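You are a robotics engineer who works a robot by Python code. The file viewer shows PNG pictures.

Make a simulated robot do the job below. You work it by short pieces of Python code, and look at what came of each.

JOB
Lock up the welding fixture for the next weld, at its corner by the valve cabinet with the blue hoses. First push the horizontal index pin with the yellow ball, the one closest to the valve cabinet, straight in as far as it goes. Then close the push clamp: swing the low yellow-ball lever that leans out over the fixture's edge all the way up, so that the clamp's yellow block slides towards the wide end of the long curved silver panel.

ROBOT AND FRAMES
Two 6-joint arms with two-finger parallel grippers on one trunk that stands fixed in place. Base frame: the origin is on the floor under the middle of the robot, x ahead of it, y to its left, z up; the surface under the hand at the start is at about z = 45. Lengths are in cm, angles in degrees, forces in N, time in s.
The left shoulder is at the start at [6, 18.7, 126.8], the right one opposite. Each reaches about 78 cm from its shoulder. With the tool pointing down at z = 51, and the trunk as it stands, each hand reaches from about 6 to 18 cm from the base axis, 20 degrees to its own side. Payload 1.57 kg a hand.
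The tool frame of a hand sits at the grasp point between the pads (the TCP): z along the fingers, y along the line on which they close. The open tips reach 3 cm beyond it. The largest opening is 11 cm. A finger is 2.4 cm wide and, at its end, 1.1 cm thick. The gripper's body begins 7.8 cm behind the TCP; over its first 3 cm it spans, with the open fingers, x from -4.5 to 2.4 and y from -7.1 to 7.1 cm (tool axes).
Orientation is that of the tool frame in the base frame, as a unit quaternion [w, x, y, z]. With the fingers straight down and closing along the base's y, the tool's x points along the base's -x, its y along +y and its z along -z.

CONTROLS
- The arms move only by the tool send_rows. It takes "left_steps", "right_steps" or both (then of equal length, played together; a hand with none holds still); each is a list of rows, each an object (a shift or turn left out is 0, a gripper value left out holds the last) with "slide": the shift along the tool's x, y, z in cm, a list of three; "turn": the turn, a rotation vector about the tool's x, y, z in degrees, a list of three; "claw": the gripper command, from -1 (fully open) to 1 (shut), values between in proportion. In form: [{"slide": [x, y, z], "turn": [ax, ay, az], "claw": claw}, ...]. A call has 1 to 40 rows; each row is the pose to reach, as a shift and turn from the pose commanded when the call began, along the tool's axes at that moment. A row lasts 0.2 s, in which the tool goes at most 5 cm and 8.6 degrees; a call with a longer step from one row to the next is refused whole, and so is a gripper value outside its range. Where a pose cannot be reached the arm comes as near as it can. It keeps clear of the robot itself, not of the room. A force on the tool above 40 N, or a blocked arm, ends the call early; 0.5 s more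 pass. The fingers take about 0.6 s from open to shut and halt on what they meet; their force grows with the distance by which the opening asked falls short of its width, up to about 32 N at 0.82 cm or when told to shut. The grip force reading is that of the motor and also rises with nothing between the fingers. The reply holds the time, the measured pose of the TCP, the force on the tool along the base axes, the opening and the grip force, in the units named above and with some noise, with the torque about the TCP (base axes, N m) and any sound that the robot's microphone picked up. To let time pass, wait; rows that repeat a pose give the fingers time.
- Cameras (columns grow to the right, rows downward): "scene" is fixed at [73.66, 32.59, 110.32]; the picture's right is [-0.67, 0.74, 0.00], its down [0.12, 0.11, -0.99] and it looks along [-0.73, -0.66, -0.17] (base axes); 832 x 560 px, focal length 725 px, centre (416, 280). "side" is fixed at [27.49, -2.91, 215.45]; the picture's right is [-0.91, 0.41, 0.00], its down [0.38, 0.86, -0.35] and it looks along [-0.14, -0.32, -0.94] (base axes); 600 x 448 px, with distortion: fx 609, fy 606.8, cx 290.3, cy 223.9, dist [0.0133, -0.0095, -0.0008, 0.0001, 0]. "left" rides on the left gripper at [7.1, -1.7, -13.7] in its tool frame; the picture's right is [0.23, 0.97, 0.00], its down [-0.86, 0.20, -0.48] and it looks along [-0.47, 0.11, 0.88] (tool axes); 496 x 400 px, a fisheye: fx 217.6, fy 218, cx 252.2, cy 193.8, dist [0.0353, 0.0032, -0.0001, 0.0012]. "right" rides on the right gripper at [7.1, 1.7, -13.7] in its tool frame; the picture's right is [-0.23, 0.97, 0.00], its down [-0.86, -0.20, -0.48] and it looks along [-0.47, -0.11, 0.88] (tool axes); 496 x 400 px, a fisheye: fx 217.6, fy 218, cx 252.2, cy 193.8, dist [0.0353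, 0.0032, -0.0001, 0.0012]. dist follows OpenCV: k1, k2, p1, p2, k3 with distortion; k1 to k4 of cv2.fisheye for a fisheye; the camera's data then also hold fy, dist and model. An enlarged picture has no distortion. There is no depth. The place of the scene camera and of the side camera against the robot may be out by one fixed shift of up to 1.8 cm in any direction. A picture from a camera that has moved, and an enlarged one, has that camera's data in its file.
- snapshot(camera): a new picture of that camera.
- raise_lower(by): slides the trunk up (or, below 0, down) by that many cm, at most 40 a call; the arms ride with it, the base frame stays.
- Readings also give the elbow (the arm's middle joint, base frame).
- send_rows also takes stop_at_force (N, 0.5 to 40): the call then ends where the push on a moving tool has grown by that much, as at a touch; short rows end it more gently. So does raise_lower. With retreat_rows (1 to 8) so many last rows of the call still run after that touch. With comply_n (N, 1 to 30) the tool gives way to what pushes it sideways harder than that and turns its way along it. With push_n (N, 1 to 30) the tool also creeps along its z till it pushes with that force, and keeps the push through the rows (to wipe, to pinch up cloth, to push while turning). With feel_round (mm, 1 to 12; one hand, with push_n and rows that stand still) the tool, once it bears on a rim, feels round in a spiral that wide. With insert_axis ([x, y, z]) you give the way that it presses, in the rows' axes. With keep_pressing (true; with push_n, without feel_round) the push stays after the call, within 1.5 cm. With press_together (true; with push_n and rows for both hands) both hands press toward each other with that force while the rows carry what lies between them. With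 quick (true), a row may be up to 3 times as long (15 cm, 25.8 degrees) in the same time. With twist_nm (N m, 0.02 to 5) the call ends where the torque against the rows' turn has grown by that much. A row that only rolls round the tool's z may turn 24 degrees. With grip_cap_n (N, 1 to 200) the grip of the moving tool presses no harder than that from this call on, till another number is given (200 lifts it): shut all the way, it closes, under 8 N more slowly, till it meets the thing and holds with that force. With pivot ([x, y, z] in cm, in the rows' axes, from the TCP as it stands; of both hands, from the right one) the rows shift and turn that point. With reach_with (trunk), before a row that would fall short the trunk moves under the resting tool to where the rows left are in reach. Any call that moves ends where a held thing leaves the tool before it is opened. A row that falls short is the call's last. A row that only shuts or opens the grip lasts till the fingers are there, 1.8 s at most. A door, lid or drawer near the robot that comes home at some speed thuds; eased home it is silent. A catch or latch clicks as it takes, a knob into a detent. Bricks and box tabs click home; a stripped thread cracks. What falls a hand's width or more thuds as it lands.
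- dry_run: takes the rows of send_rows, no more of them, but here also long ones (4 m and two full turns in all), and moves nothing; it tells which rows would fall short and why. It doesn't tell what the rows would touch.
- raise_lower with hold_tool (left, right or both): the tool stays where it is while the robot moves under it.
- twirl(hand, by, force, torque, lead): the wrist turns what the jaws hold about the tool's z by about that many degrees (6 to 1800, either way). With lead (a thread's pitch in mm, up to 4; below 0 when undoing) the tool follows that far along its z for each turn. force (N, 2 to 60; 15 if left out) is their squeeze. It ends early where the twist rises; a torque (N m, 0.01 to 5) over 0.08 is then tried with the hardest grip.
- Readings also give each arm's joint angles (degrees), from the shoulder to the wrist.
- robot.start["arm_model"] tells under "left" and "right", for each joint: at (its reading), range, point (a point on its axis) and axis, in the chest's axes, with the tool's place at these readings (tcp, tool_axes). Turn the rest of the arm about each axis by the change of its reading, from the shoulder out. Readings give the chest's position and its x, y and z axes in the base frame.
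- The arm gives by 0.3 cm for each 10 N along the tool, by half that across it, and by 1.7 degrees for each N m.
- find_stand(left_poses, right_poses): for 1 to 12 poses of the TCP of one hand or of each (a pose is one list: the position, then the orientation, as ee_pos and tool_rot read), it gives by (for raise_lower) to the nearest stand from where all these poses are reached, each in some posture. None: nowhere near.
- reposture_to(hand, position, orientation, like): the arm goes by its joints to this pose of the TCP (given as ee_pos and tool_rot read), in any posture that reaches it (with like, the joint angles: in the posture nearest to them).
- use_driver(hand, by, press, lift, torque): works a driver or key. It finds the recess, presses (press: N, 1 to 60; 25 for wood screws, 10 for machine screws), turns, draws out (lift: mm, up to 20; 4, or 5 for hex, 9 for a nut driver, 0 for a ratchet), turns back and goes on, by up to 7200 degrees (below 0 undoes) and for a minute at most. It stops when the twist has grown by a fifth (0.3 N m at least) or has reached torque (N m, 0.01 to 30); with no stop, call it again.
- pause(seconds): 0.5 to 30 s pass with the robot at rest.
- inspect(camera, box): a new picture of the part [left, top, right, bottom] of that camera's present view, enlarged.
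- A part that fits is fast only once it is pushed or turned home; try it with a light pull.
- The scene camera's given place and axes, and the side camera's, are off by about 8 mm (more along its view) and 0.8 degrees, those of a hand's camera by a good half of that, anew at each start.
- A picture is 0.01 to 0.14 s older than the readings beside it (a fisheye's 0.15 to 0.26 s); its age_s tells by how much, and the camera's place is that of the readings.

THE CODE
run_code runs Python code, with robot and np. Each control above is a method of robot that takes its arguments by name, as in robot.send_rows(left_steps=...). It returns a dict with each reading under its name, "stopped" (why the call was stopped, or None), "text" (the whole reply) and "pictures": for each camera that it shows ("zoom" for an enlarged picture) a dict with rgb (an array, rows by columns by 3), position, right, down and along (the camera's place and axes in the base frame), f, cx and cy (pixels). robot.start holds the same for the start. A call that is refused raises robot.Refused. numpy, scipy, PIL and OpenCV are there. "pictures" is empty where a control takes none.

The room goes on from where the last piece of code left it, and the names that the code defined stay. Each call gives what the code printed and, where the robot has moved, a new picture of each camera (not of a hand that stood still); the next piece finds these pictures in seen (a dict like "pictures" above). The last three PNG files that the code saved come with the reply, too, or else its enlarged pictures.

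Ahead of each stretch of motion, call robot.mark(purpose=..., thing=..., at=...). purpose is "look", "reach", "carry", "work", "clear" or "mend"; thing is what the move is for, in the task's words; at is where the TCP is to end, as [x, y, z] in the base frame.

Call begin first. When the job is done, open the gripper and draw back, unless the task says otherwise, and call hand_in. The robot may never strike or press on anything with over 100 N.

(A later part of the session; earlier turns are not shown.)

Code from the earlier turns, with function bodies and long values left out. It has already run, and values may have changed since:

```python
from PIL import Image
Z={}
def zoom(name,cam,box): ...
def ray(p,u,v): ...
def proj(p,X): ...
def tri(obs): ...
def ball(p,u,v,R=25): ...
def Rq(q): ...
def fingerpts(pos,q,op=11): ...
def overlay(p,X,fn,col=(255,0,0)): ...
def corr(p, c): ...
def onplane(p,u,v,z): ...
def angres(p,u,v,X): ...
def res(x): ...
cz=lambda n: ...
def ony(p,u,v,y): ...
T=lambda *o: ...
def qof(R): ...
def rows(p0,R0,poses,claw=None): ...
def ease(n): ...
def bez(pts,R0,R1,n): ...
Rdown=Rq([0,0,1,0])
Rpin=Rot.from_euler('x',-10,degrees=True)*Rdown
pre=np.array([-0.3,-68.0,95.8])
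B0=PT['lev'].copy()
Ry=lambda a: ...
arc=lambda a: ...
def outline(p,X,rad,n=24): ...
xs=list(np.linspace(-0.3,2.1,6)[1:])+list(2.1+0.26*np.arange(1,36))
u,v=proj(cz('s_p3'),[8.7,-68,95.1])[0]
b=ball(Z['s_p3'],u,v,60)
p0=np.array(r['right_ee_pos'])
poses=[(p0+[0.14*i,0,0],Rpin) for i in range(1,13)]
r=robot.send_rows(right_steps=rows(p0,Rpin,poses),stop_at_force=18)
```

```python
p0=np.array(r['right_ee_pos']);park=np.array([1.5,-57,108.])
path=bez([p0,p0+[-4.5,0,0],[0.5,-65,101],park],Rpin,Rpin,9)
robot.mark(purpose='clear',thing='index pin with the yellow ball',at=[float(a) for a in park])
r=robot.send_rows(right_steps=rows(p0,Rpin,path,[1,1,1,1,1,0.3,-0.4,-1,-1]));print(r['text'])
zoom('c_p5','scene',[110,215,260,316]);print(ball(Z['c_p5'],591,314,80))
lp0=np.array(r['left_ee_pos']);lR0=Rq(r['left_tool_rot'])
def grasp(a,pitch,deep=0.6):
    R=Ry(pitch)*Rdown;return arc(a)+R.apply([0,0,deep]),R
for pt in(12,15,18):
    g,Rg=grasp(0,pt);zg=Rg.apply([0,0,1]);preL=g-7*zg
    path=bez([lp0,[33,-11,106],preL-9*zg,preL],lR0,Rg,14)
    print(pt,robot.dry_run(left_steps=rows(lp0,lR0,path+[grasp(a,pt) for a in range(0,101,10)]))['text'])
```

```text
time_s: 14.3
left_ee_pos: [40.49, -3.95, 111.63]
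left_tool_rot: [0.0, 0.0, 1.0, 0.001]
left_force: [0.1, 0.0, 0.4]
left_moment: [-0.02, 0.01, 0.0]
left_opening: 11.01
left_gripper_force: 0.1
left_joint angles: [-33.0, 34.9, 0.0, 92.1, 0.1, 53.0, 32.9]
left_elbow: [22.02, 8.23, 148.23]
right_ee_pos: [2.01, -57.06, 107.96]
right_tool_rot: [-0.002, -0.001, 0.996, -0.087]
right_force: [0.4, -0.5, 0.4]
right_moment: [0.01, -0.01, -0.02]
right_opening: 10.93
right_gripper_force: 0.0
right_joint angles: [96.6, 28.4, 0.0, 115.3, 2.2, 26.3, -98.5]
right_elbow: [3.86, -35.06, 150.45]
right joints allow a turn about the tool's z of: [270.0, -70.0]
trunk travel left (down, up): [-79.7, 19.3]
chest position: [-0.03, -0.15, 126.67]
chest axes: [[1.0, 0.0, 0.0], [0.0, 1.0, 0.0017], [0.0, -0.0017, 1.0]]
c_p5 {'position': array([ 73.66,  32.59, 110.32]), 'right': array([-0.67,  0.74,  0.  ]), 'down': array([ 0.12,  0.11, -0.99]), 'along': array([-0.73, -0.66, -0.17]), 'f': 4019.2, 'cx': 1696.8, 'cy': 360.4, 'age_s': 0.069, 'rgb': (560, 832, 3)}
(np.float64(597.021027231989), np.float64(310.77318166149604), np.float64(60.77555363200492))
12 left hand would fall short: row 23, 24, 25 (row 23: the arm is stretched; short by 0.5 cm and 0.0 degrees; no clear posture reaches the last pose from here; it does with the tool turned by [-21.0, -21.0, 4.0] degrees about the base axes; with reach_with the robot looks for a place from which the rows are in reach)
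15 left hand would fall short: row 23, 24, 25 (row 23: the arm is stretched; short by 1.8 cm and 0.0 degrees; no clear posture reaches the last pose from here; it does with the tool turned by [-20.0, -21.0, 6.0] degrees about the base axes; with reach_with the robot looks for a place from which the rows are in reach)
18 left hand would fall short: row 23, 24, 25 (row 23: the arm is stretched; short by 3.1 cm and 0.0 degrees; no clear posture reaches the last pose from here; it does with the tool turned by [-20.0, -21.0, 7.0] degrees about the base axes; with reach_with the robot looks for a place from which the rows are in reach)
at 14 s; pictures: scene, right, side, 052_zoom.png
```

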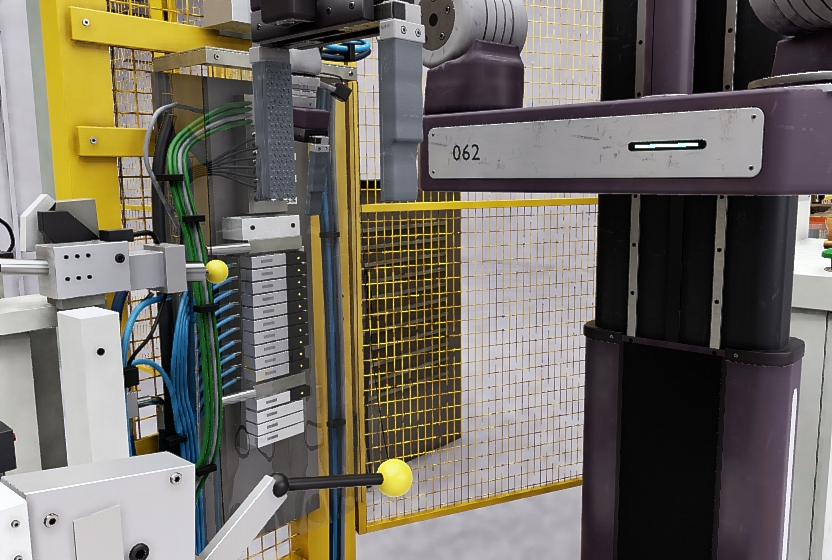

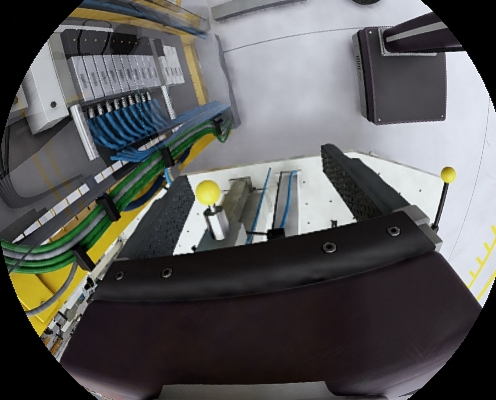

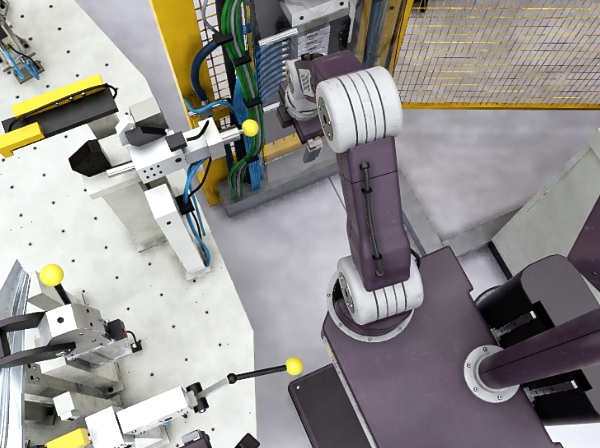

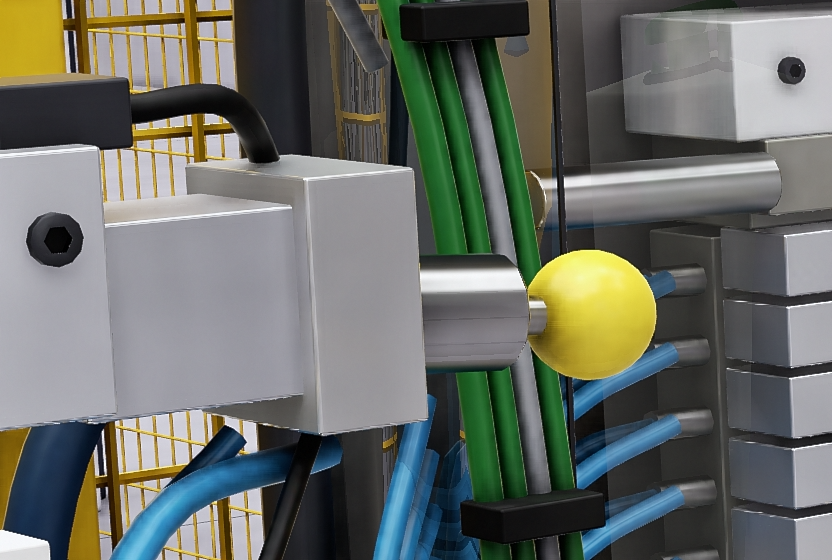

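```python
zoom('s_blk0','side',[0,340,144,448])
PITCH=15
g,Rg=grasp(0,PITCH);zg=Rg.apply([0,0,1]);preL=g-7*zg
path=bez([lp0,[33,-11,106],preL-9*zg,preL],lR0,Rg,15)
robot.mark(purpose='reach',thing='low yellow-ball lever of the push clamp',at=[float(a) for a in g])
r=robot.send_rows(left_steps=rows(lp0,lR0,path,np.clip(np.linspace(-1,-0.2,15),-1,-0.4)));print(r['text'])
zoom('c_l1','scene',[280,380,520,542])
zoom('s_l1','side',[170,340,314,448])
zoom('l_l1','left',[150,50,340,260])
```

```text
s_blk0 {'position': array([ 27.49,  -2.91, 215.45]), 'right': array([-0.91,  0.41,  0.  ]), 'down': array([ 0.38,  0.86, -0.35]), 'along': array([-0.14, -0.32, -0.94]), 'f': 2511.5, 'cx': 1198.3, 'cy': -479.9, 'age_s': 0.095, 'rgb': (447, 600, 3)}
time_s: 18.2
left_ee_pos: [21.52, -17.96, 84.2]
left_tool_rot: [-0.13, 0.002, 0.992, -0.001]
left_force: [0.1, -0.2, -0.5]
left_moment: [0.01, 0.03, -0.01]
left_opening: 7.59
left_gripper_force: 0.0
left_joint angles: [-59.2, 78.9, 0.0, 76.1, 23.1, 34.7, 38.8]
left_elbow: [20.95, -6.15, 129.15]
right_ee_pos: [1.99, -57.06, 107.96]
right_tool_rot: [-0.001, -0.001, 0.996, -0.087]
right_force: [-1.0, -0.4, 0.1]
right_moment: [-0.01, -0.01, 0.0]
right_opening: 10.93
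right_gripper_force: 0.1
right_joint angles: [96.6, 28.3, 0.0, 115.5, 2.2, 26.3, -98.5]
right_elbow: [4.07, -35.18, 150.4]
left joints allow a turn about the tool's z of: [210.0, -130.0]
trunk travel left (down, up): [-79.7, 19.3]
chest position: [-0.0, -0.32, 126.81]
chest axes: [[1.0, 0.0, 0.0003], [0.0, 1.0, 0.0023], [-0.0003, -0.0023, 1.0]]
c_l1 {'position': array([ 73.66,  32.59, 110.32]), 'right': array([-0.67,  0.74,  0.  ]), 'down': array([ 0.12,  0.11, -0.99]), 'along': array([-0.73, -0.66, -0.17]), 'f': 2505.8, 'cx': 471.3, 'cy': -345.7, 'age_s': 0.068, 'rgb': (560, 832, 3)}
s_l1 {'position': array([ 27.49,  -2.91, 215.45]), 'right': array([-0.91,  0.41,  0.  ]), 'down': array([ 0.38,  0.86, -0.35]), 'along': array([-0.14, -0.32, -0.94]), 'f': 2513.4, 'cx': 499.0, 'cy': -480.9, 'age_s': 0.093, 'rgb': (447, 600, 3)}
l_l1 {'position': array([ 17.98, -19.44,  99.32]), 'right': array([-0.22,  0.97,  0.06]), 'down': array([0.95, 0.2 , 0.24]), 'along': array([ 0.22,  0.1 , -0.97]), 'f': 427.7, 'cx': 267.9, 'cy': 352.4, 'age_s': 0.197, 'rgb': (496, 496, 3)}
at 18 s; pictures: scene, left, side, 059_zoom.png, 060_zoom.png, 061_zoom.png
```

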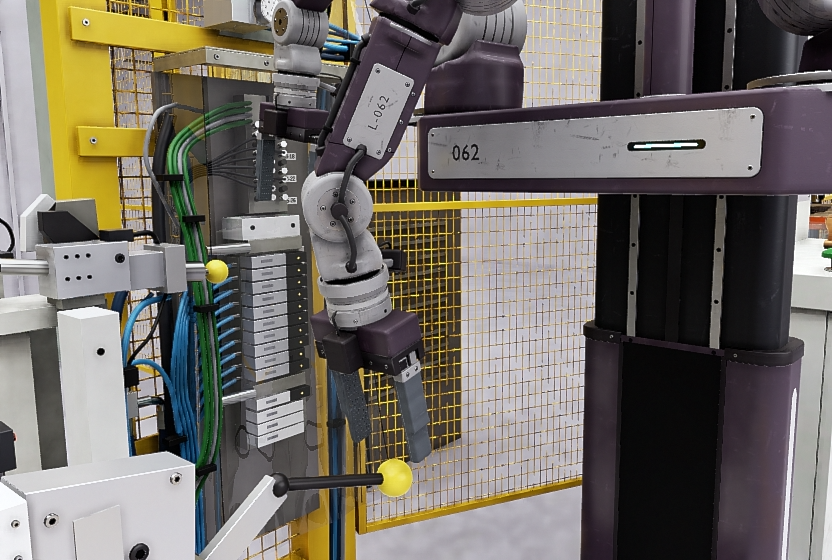

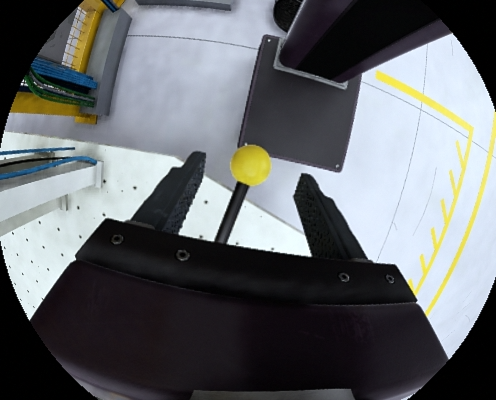

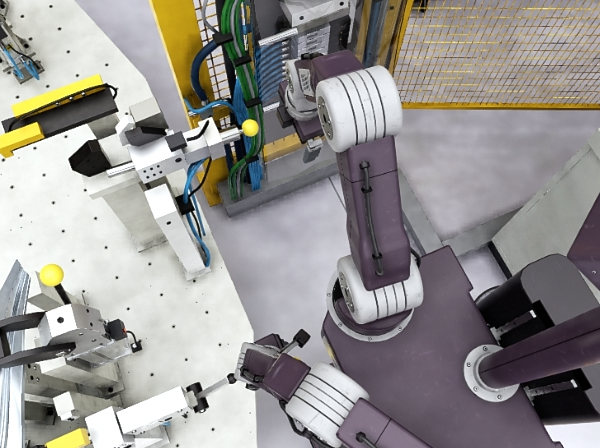

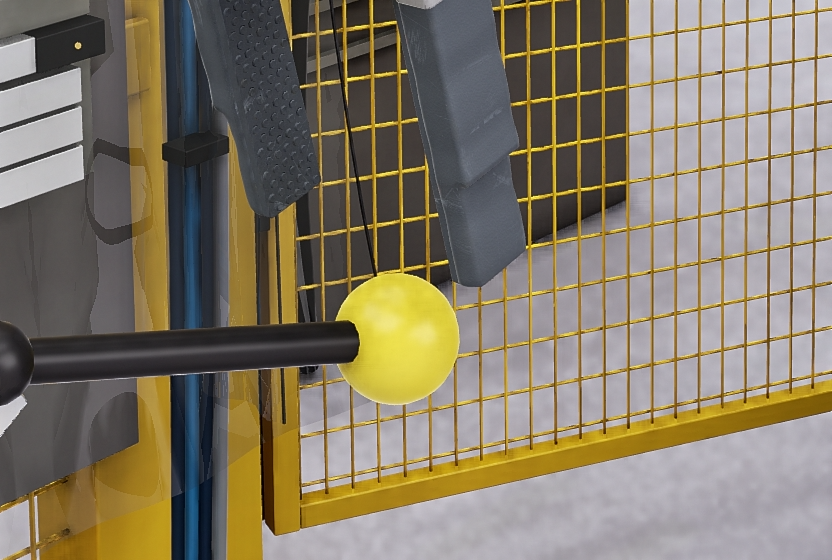

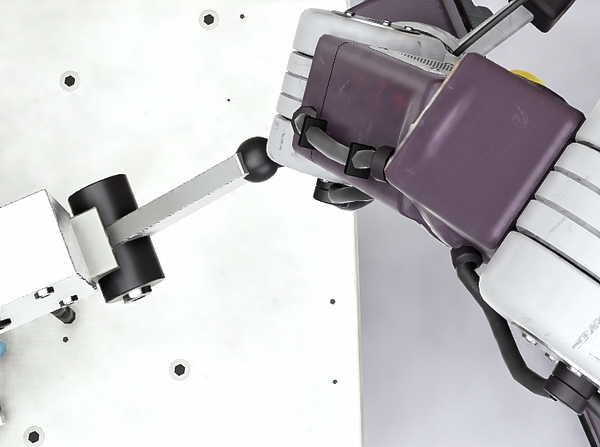

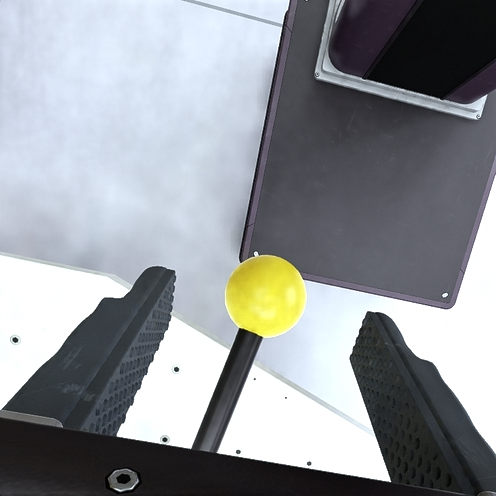

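```python
F3=fingerpts(r['left_ee_pos'],r['left_tool_rot'],r['left_opening'])
print(proj(cz('l_l1'),B0),proj(cz('c_l1'),B0))
print(tri([(cz('l_l1'),265.5,296),(cz('c_l1'),394,338.5)]),B0)
overlay(cz('l_l1'),np.vstack([F3,outline(cz('l_l1'),B0,2.0,12)]),'a.png')
overlay(cz('c_l1'),np.vstack([F3,outline(cz('c_l1'),B0,2.0,12)]),'b.png')
zoom('r_l1','right',[390,150,480,260]);Image.fromarray(Z['r_l1']['rgb']).save('c.png')
```

```text
[[260.76 290.68]] [[395.29 338.35]]
(array([ 20.03, -17.84,  78.08]), [0.05, 0.05]) [ 19.8  -18.07  77.94]
r_l1 {'position': array([ -5.13, -53.1 , 121.2 ]), 'right': array([ 0.23,  0.96, -0.17]), 'down': array([ 0.86, -0.12,  0.5 ]), 'along': array([ 0.47, -0.26, -0.85]), 'f': 532.9, 'cx': -384.3, 'cy': 202.5, 'age_s': 0.195, 'rgb': (496, 496, 3)}
at 18 s; pictures: a.png, b.png, c.png
```

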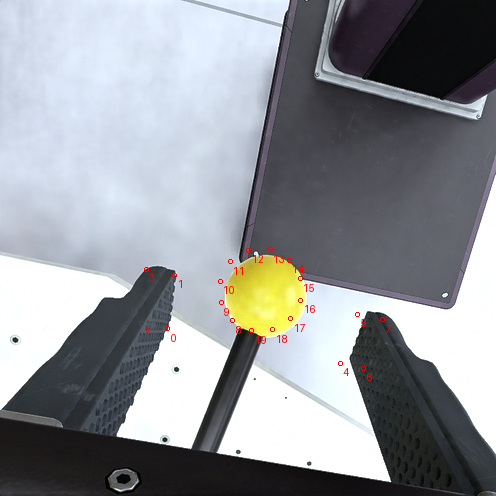

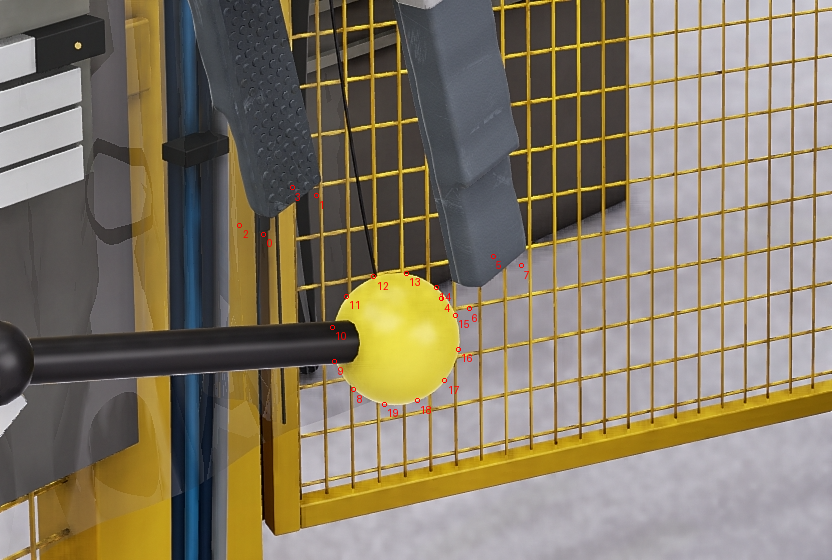

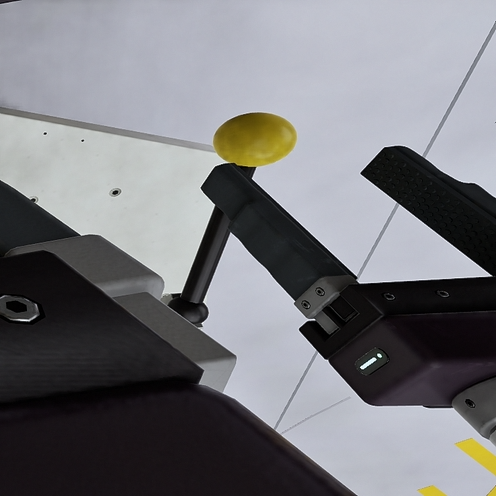

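```python
B0=np.array([19.95,-17.98,77.7]);H=np.array([42.25,-17.98,75.1])
g,Rg=grasp(0,PITCH)
poses=[(preL+(g-preL)*e,Rg) for e in ease(6)]+[(g,Rg)]
robot.mark(purpose='reach',thing='low yellow-ball lever of the push clamp',at=[float(a) for a in g])
r=robot.send_rows(left_steps=rows(preL,Rg,poses,[-0.4,-0.4,-0.4,-0.3,-0.2,-0.1,1]));print(r['text'])
zoom('c_l2','scene',[280,380,520,542])
zoom('l_l2','left',[150,130,340,300])
```

```text
time_s: 20.7
left_ee_pos: [19.64, -17.96, 77.09]
left_tool_rot: [-0.131, 0.0, 0.991, 0.002]
left_force: [-1.0, -2.1, 0.0]
left_moment: [-0.35, 0.07, -0.07]
left_opening: 3.94
left_gripper_force: 31.5
left_joint angles: [-61.3, 92.7, 0.0, 63.2, 24.1, 33.9, 40.1]
left_elbow: [19.48, -6.34, 121.93]
right_ee_pos: [2.0, -57.08, 107.95]
right_tool_rot: [-0.001, -0.001, 0.996, -0.087]
right_force: [0.5, -0.3, -0.3]
right_moment: [0.03, -0.01, -0.04]
right_opening: 10.93
right_gripper_force: 0.0
right_joint angles: [96.6, 28.3, 0.0, 115.5, 2.2, 26.3, -98.5]
right_elbow: [4.07, -35.18, 150.4]
left joints allow a turn about the tool's z of: [210.0, -130.0]
trunk travel left (down, up): [-79.7, 19.3]
chest position: [-0.0, -0.36, 126.81]
chest axes: [[1.0, 0.0, 0.0002], [0.0, 1.0, 0.0026], [-0.0002, -0.0026, 1.0]]
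c_l2 {'position': array([ 73.66,  32.59, 110.32]), 'right': array([-0.67,  0.74,  0.  ]), 'down': array([ 0.12,  0.11, -0.99]), 'along': array([-0.73, -0.66, -0.17]), 'f': 2505.8, 'cx': 471.3, 'cy': -345.7, 'age_s': 0.089, 'rgb': (560, 832, 3)}
l_l2 {'position': array([ 16.44, -19.66,  92.1 ]), 'right': array([-0.22,  0.97,  0.06]), 'down': array([0.95, 0.2 , 0.24]), 'along': array([ 0.22,  0.11, -0.97]), 'f': 493.8, 'cx': 269.1, 'cy': 187.8, 'age_s': 0.185, 'rgb': (496, 496, 3)}
at 21 s; pictures: scene, left, side, 065_zoom.png, 066_zoom.png
```

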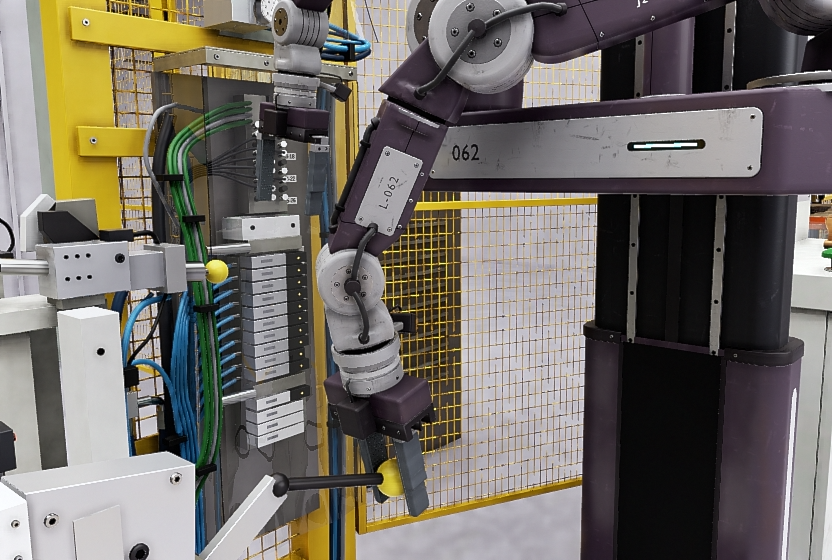

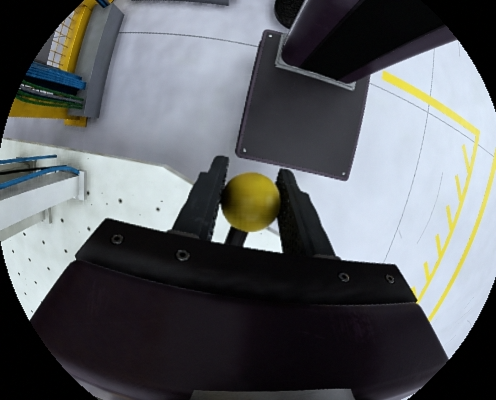

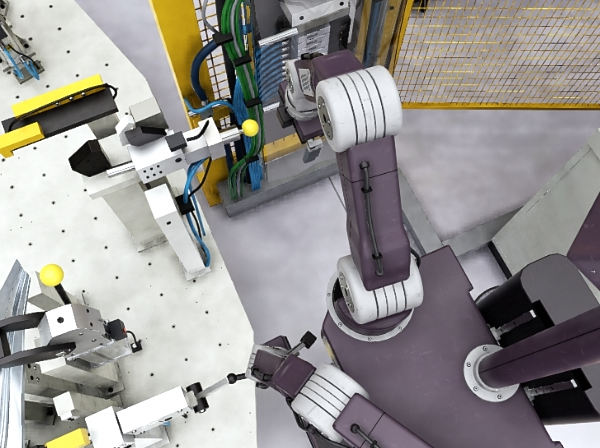

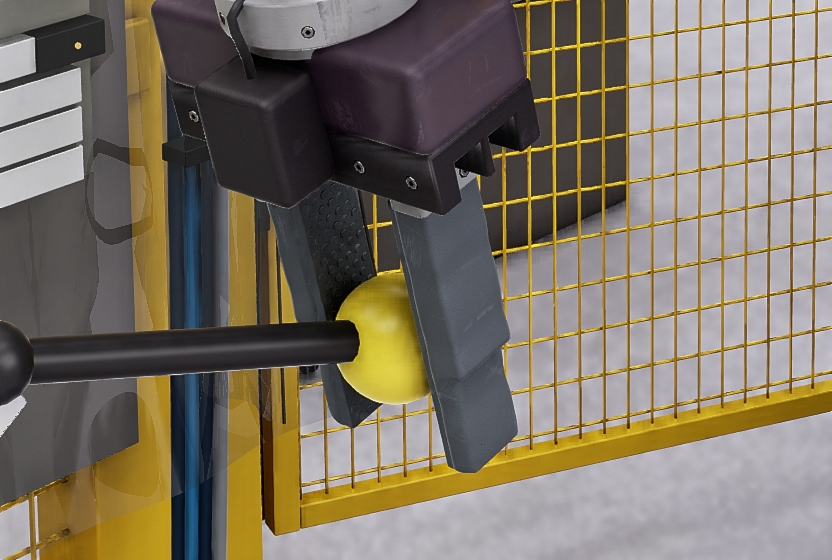

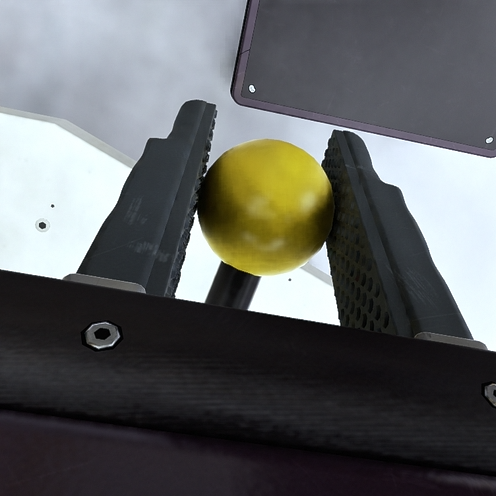

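```python
pit=lambda a:15+0.2*a
angs=np.arange(2,41,2)
poses=[grasp(a,pit(a)) for a in angs]
rw=rows(g,Rg,poses)
print(robot.dry_run(left_steps=rw)['text'])
robot.mark(purpose='work',thing='low yellow-ball lever of the push clamp',at=[float(a) for a in poses[-1][0]])
r=robot.send_rows(left_steps=rw,stop_at_force=26);print(r['text']);print(poses[-1][0])
zoom('c_l3','scene',[130,290,400,560])
zoom('l_l3','left',[150,130,340,300])
zoom('s_l3','side',[0,280,260,448])
```

```text
every row is in reach
time_s: 27.4
left_ee_pos: [26.43, -17.92, 90.66]
left_tool_rot: [-0.2, 0.002, 0.98, -0.001]
left_force: [-0.9, -5.0, -5.4]
left_moment: [-0.11, 0.05, -0.19]
left_opening: 3.94
left_gripper_force: 31.8
left_joint angles: [-50.5, 76.3, 0.0, 64.2, 21.4, 56.5, 35.7]
left_elbow: [24.03, -3.0, 130.55]
right_ee_pos: [2.03, -57.09, 107.94]
right_tool_rot: [-0.002, -0.001, 0.996, -0.086]
right_force: [-0.4, -0.1, 0.1]
right_moment: [-0.01, 0.02, -0.01]
right_opening: 10.93
right_gripper_force: 0.0
right_joint angles: [96.6, 28.2, 0.0, 115.6, 2.3, 26.2, -98.5]
right_elbow: [4.35, -35.02, 150.59]
left joints allow a turn about the tool's z of: [200.0, -130.0]
trunk travel left (down, up): [-79.7, 19.3]
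chest position: [-0.07, -0.34, 126.7]
chest axes: [[1.0, 0.0, -0.0002], [0.0, 1.0, 0.0032], [0.0002, -0.0032, 1.0]]
[ 26.6  -17.98  90.87]
c_l3 {'position': array([ 73.66,  32.59, 110.32]), 'right': array([-0.67,  0.74,  0.  ]), 'down': array([ 0.12,  0.11, -0.99]), 'along': array([-0.73, -0.66, -0.17]), 'f': 1503.5, 'cx': 729.2, 'cy': -20.7, 'age_s': 0.098, 'rgb': (560, 832, 3)}
l_l3 {'position': array([ 25.16, -19.58, 106.01]), 'right': array([-0.2 ,  0.97,  0.09]), 'down': array([0.98, 0.19, 0.1 ]), 'along': array([ 0.09,  0.11, -0.99]), 'f': 493.8, 'cx': 269.1, 'cy': 187.8, 'age_s': 0.194, 'rgb': (496, 496, 3)}
s_l3 {'position': array([ 27.49,  -2.91, 215.45]), 'right': array([-0.91,  0.41,  0.  ]), 'down': array([ 0.38,  0.86, -0.35]), 'along': array([-0.14, -0.32, -0.94]), 'f': 1409.0, 'cx': 670.0, 'cy': -86.6, 'age_s': 0.057, 'rgb': (447, 600, 3)}
at 27 s; pictures: scene, left, side, 070_zoom.png, 071_zoom.png, 072_zoom.png
```

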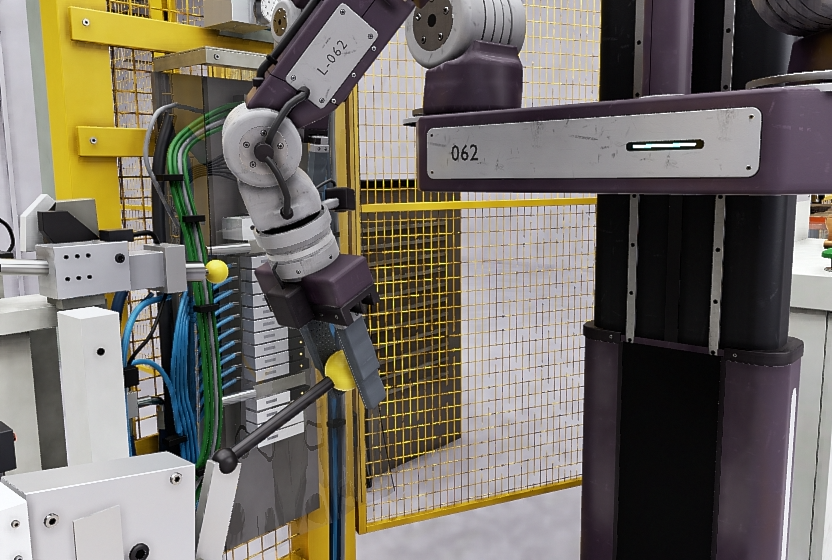

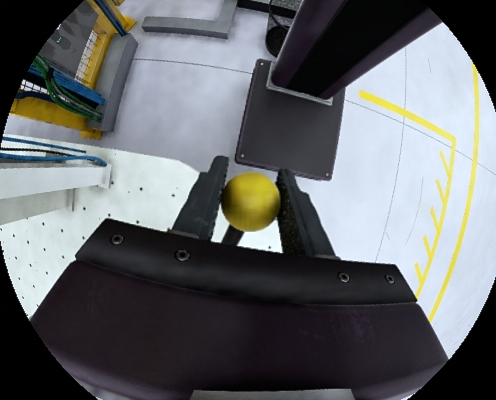

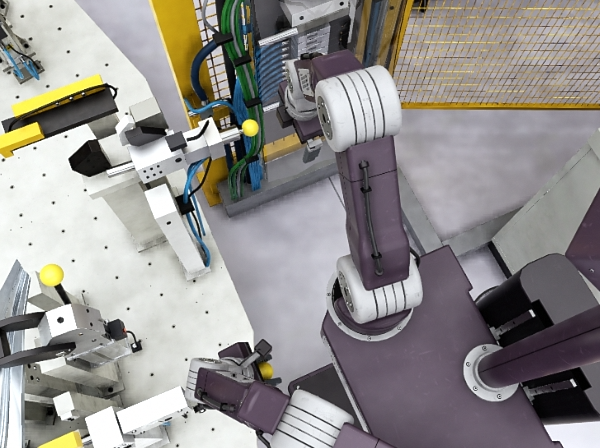

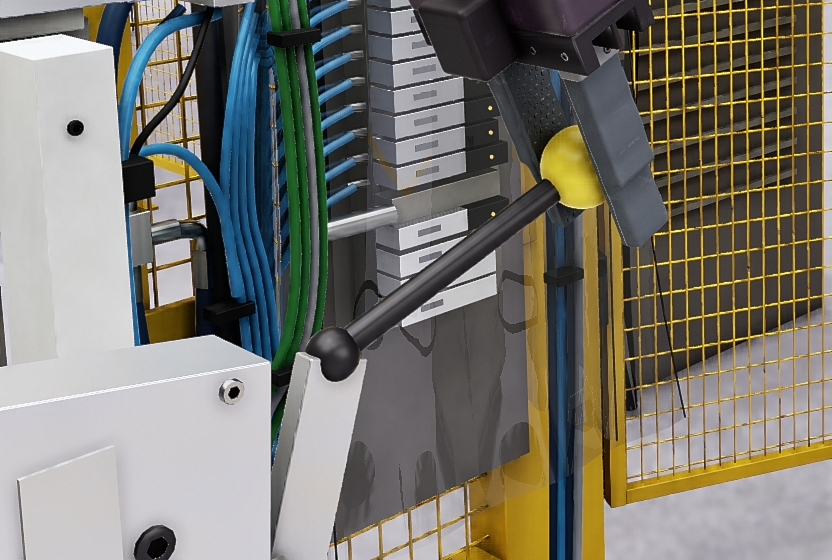

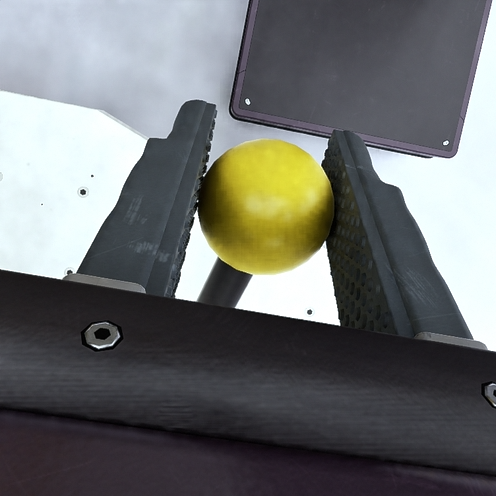

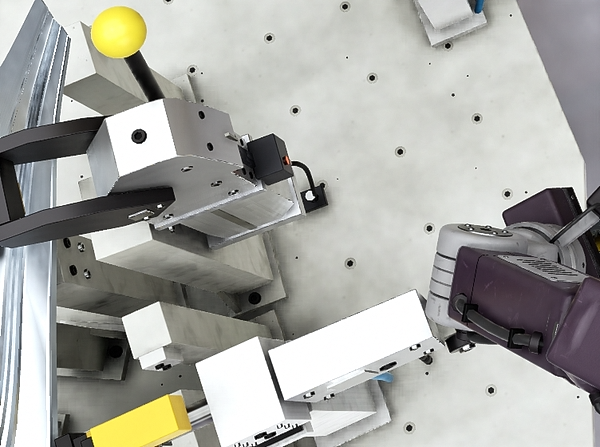

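```python
g40,R40=grasp(40,pit(40))
angs=np.r_[41.5,43,44.5,45.5+0.68*np.arange(0,37)]
poses=[]
for a in angs:
    p,R=grasp(a,23);p=p+[0,-0.15*min(1,(a-40)/10),0];poses.append((p,R))
rw=rows(g40,R40,poses)
print(robot.dry_run(left_steps=rw)['text'])
robot.mark(purpose='work',thing='low yellow-ball lever of the push clamp',at=[float(a) for a in grasp(57,23)[0]])
r=robot.send_rows(left_steps=rw,stop_at_force=22);print(r['text'])
def state(r):
    b=np.array(r['left_ee_pos'])-Rq(r['left_tool_rot']).apply([0,0,0.6]);d=b-H;d0=B0-H
    th=np.arctan2(d[2],-d[0]);F=np.array(r['left_force'])
    print('ball',b,'swing',np.degrees(th-np.arctan2(d0[2],-d0[0])),'radius',np.hypot(d[0],d[2]),np.hypot(d0[0],d0[2]),'Ft',F@[np.sin(th),0,np.cos(th)],'Fr',F@[-np.cos(th),0,np.sin(th)])
state(r)
zoom('c_l4','scene',[110,270,400,560])
zoom('l_l4','left',[150,130,340,300])
zoom('s_l4','side',[0,340,144,448])
```

```text
left hand would fall short: row 37, 38, 39, 40 (row 37: the arm is stretched; short by 0.6 cm and 0.0 degrees; no clear posture reaches the last pose from here; it does with the tool turned by [-10.0, -11.0, 4.0] degrees about the base axes; with reach_with the robot looks for a place from which the rows are in reach)
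time_s: 32.8
left_ee_pos: [31.46, -18.06, 94.38]
left_tool_rot: [-0.203, -0.001, 0.979, 0.001]
left_force: [-4.4, -0.2, -2.6]
left_moment: [0.23, 0.06, -0.1]
left_opening: 3.94
left_gripper_force: 32.1
left_joint angles: [-46.1, 78.6, 0.0, 48.6, 17.7, 70.4, 37.6]
left_elbow: [26.05, -2.02, 129.37]
right_ee_pos: [2.02, -57.02, 107.97]
right_tool_rot: [-0.001, -0.001, 0.996, -0.087]
right_force: [-0.9, 0.5, 0.0]
right_moment: [-0.04, -0.01, -0.01]
right_opening: 10.93
right_gripper_force: 0.2
right_joint angles: [96.5, 28.3, 0.0, 115.5, 2.2, 26.3, -98.5]
right_elbow: [4.33, -35.01, 150.47]
left joints allow a turn about the tool's z of: [210.0, -130.0]
trunk travel left (down, up): [-79.6, 19.4]
chest position: [-0.12, -0.25, 126.91]
chest axes: [[1.0, 0.0002, 0.0007], [-0.0002, 1.0, 0.0021], [-0.0007, -0.0021, 1.0]]
heard: click
stopped in row 24 (left hand): the force on the tool changed by as much as was asked; the commanded pose now lies on the row's line, as far along as the tool got
ball [ 31.7  -18.06  94.93] swing 55.333244072239175 radius 22.46291733792874 22.451057881534226 Ft -5.105661713948311 Fr -0.2285135941741902
c_l4 {'position': array([ 73.66,  32.59, 110.32]), 'right': array([-0.67,  0.74,  0.  ]), 'down': array([ 0.12,  0.11, -0.99]), 'along': array([-0.73, -0.66, -0.17]), 'f': 1399.8, 'cx': 726.9, 'cy': 19.3, 'age_s': 0.076, 'rgb': (560, 832, 3)}
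l_l4 {'position': array([ 30.24, -19.66, 109.65]), 'right': array([-0.21,  0.97,  0.09]), 'down': array([0.97, 0.2 , 0.1 ]), 'along': array([ 0.08,  0.11, -0.99]), 'f': 493.8, 'cx': 269.1, 'cy': 187.8, 'age_s': 0.205, 'rgb': (496, 496, 3)}
s_l4 {'position': array([ 27.49,  -2.91, 215.45]), 'right': array([-0.91,  0.41,  0.  ]), 'down': array([ 0.38,  0.86, -0.35]), 'along': array([-0.14, -0.32, -0.94]), 'f': 2511.5, 'cx': 1198.3, 'cy': -479.9, 'age_s': 0.034, 'rgb': (447, 600, 3)}
at 33 s; pictures: scene, left, side, 076_zoom.png, 077_zoom.png, 078_zoom.png
```

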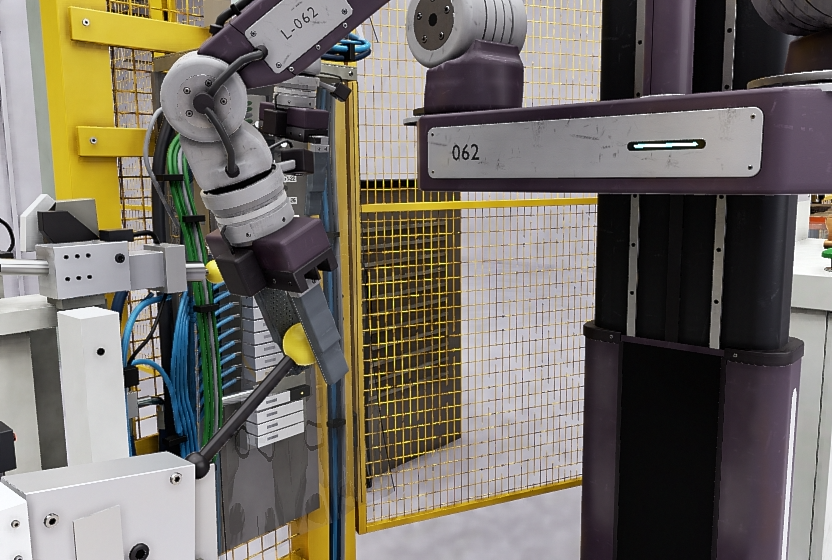

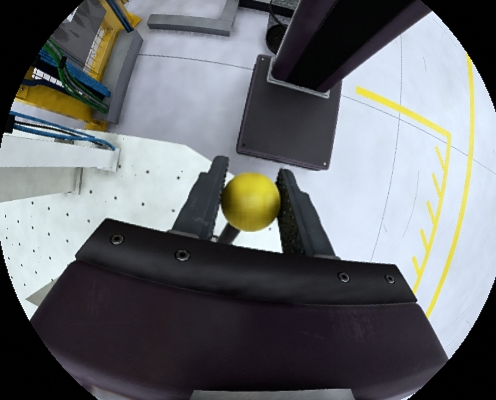

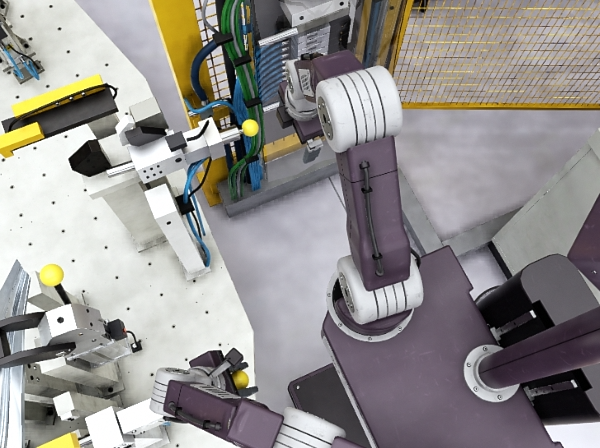

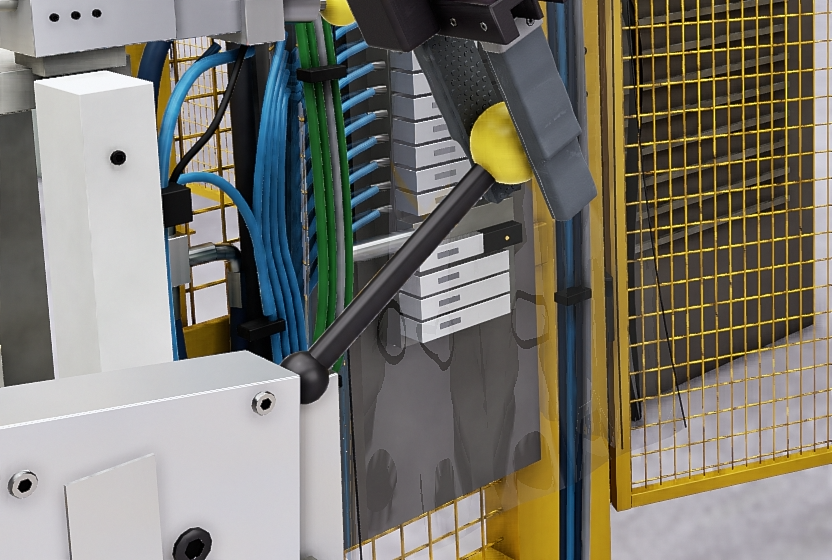

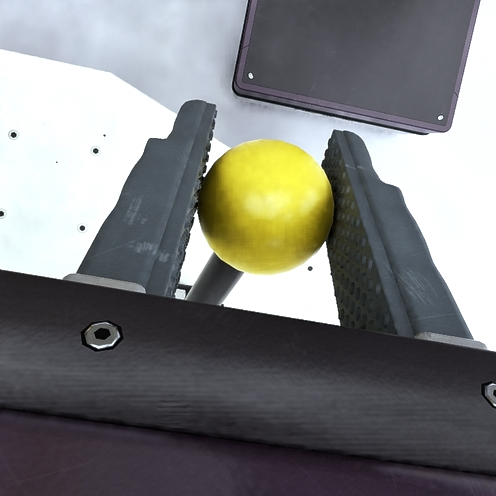

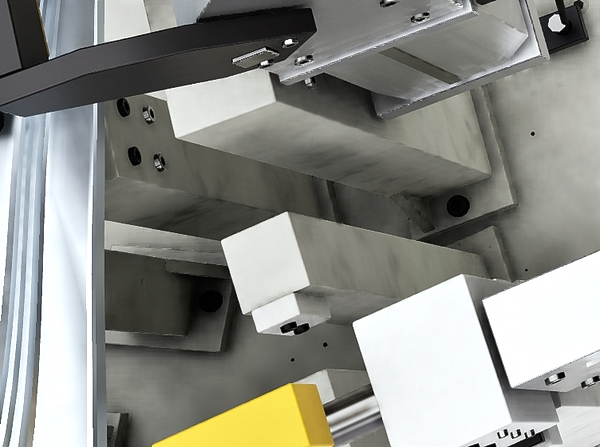

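```python
p0=np.array(r['left_ee_pos']);R0=Rq(r['left_tool_rot']);end=np.array([34,-9,109.])
path=[(p0,R0)]+bez([p0,p0+[1,0,8],p0+[2,2,12],end],R0,Ry(12)*Rdown,9)
rw=rows(p0,R0,path,[-0.3,-0.7]+[-1]*8)
d=robot.dry_run(left_steps=rw)['text'];print(d)
if d.startswith('every'):
    robot.mark(purpose='clear',thing='low yellow-ball lever of the push clamp',at=[float(a) for a in end])
    r=robot.send_rows(left_steps=rw);print(r['text'])
    zoom('c_l5','scene',[110,270,400,560])
    zoom('c_p6','scene',[110,215,260,316]);print(ball(Z['c_p6'],591,314,80))
    zoom('s_l5','side',[0,340,144,448])
```

```text
every row is in reach
time_s: 36.4
left_ee_pos: [34.13, -9.1, 109.05]
left_tool_rot: [-0.102, -0.002, 0.995, -0.002]
left_force: [-0.5, 0.6, -0.2]
left_moment: [0.02, 0.02, 0.01]
left_opening: 10.97
left_gripper_force: 0.1
left_joint angles: [-39.7, 41.0, 0.0, 88.2, 9.0, 59.8, 34.7]
left_elbow: [22.25, 5.15, 146.17]
right_ee_pos: [2.06, -57.06, 107.99]
right_tool_rot: [-0.001, -0.001, 0.996, -0.087]
right_force: [0.3, 0.3, -1.5]
right_moment: [0.01, 0.03, 0.04]
right_opening: 10.93
right_gripper_force: 0.1
right_joint angles: [96.5, 28.4, 0.0, 115.3, 2.2, 26.4, -98.4]
right_elbow: [3.96, -35.22, 150.57]
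left joints allow a turn about the tool's z of: [200.0, -130.0]
trunk travel left (down, up): [-79.7, 19.3]
chest position: [-0.07, -0.21, 126.9]
chest axes: [[1.0, 0.0, 0.0], [0.0, 1.0, 0.0019], [0.0, -0.0019, 1.0]]
c_l5 {'position': array([ 73.66,  32.59, 110.32]), 'right': array([-0.67,  0.74,  0.  ]), 'down': array([ 0.12,  0.11, -0.99]), 'along': array([-0.73, -0.66, -0.17]), 'f': 1399.8, 'cx': 726.9, 'cy': 19.3, 'age_s': 0.066, 'rgb': (560, 832, 3)}
c_p6 {'position': array([ 73.66,  32.59, 110.32]), 'right': array([-0.67,  0.74,  0.  ]), 'down': array([ 0.12,  0.11, -0.99]), 'along': array([-0.73, -0.66, -0.17]), 'f': 4019.2, 'cx': 1696.8, 'cy': 360.4, 'age_s': 0.066, 'rgb': (560, 832, 3)}
(np.float64(596.4954564755839), np.float64(311.28348195329085), np.float64(61.22171926542194))
s_l5 {'position': array([ 27.49,  -2.91, 215.45]), 'right': array([-0.91,  0.41,  0.  ]), 'down': array([ 0.38,  0.86, -0.35]), 'along': array([-0.14, -0.32, -0.94]), 'f': 2511.5, 'cx': 1198.3, 'cy': -479.9, 'age_s': 0.091, 'rgb': (447, 600, 3)}
at 36 s; pictures: scene, left, side, 082_zoom.png, 083_zoom.png, 084_zoom.png
```

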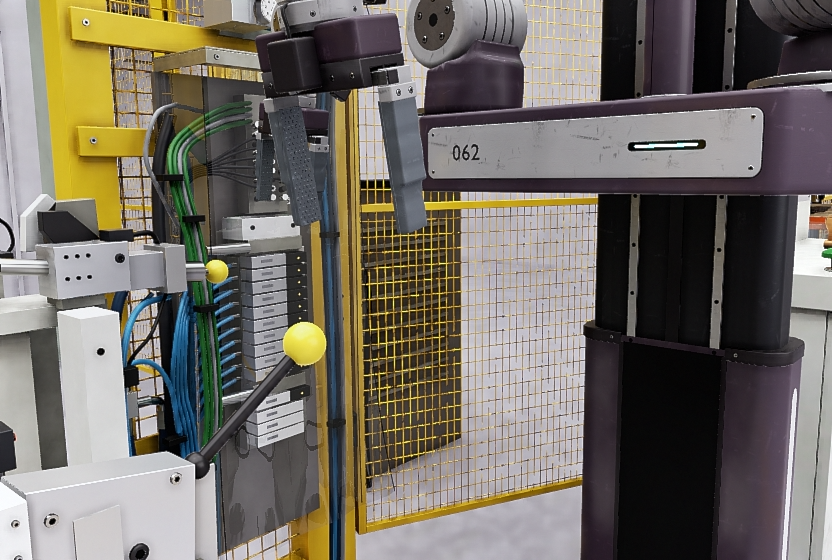

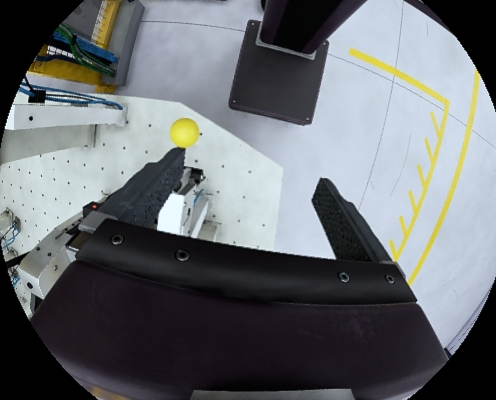

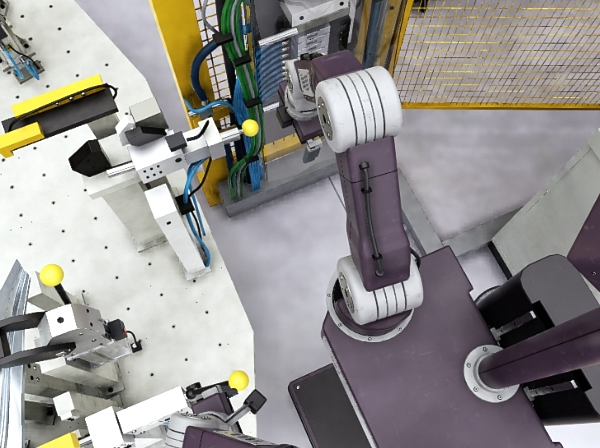

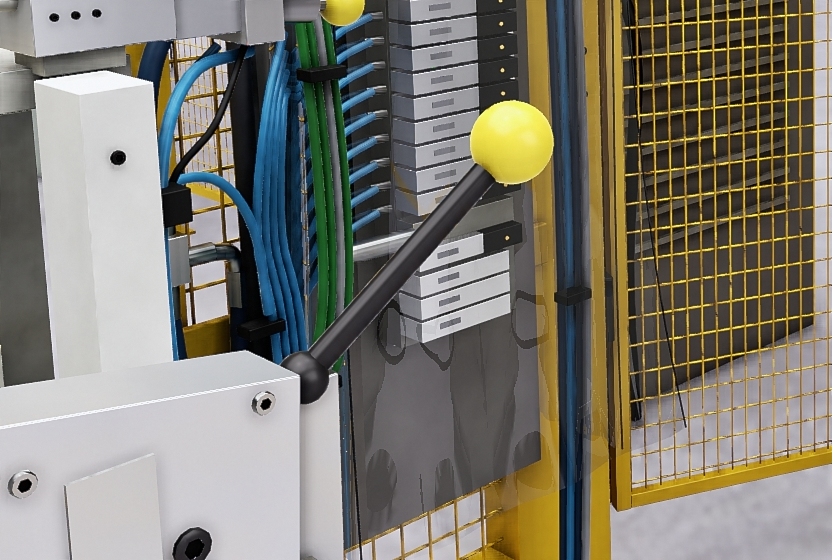

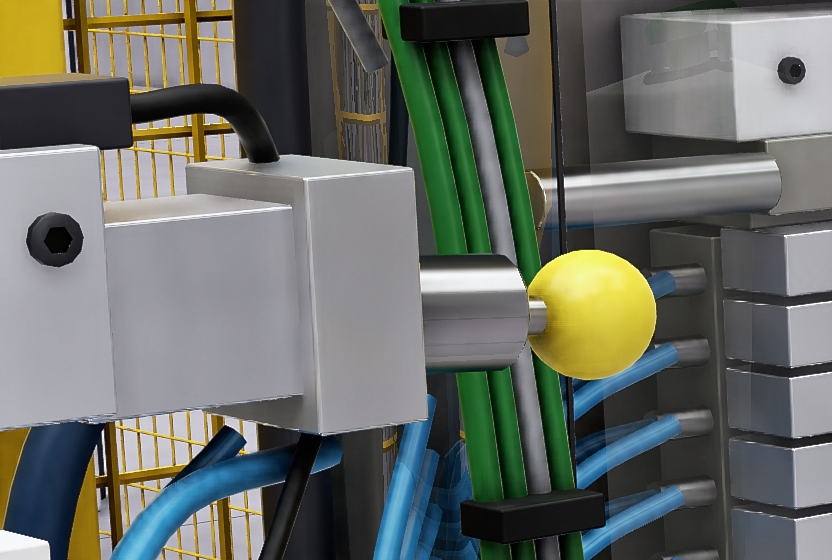

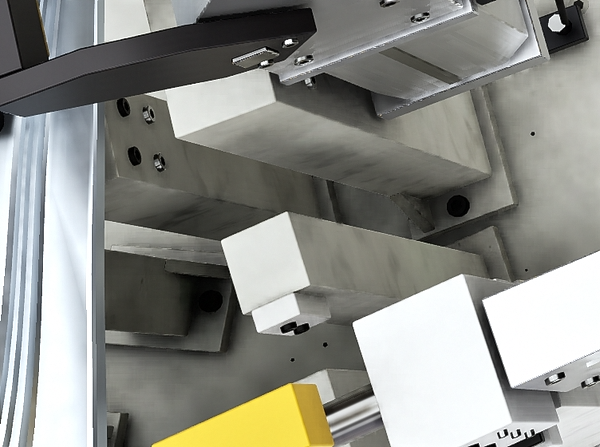

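Request:
hand_in()

```text
Handed in.
```

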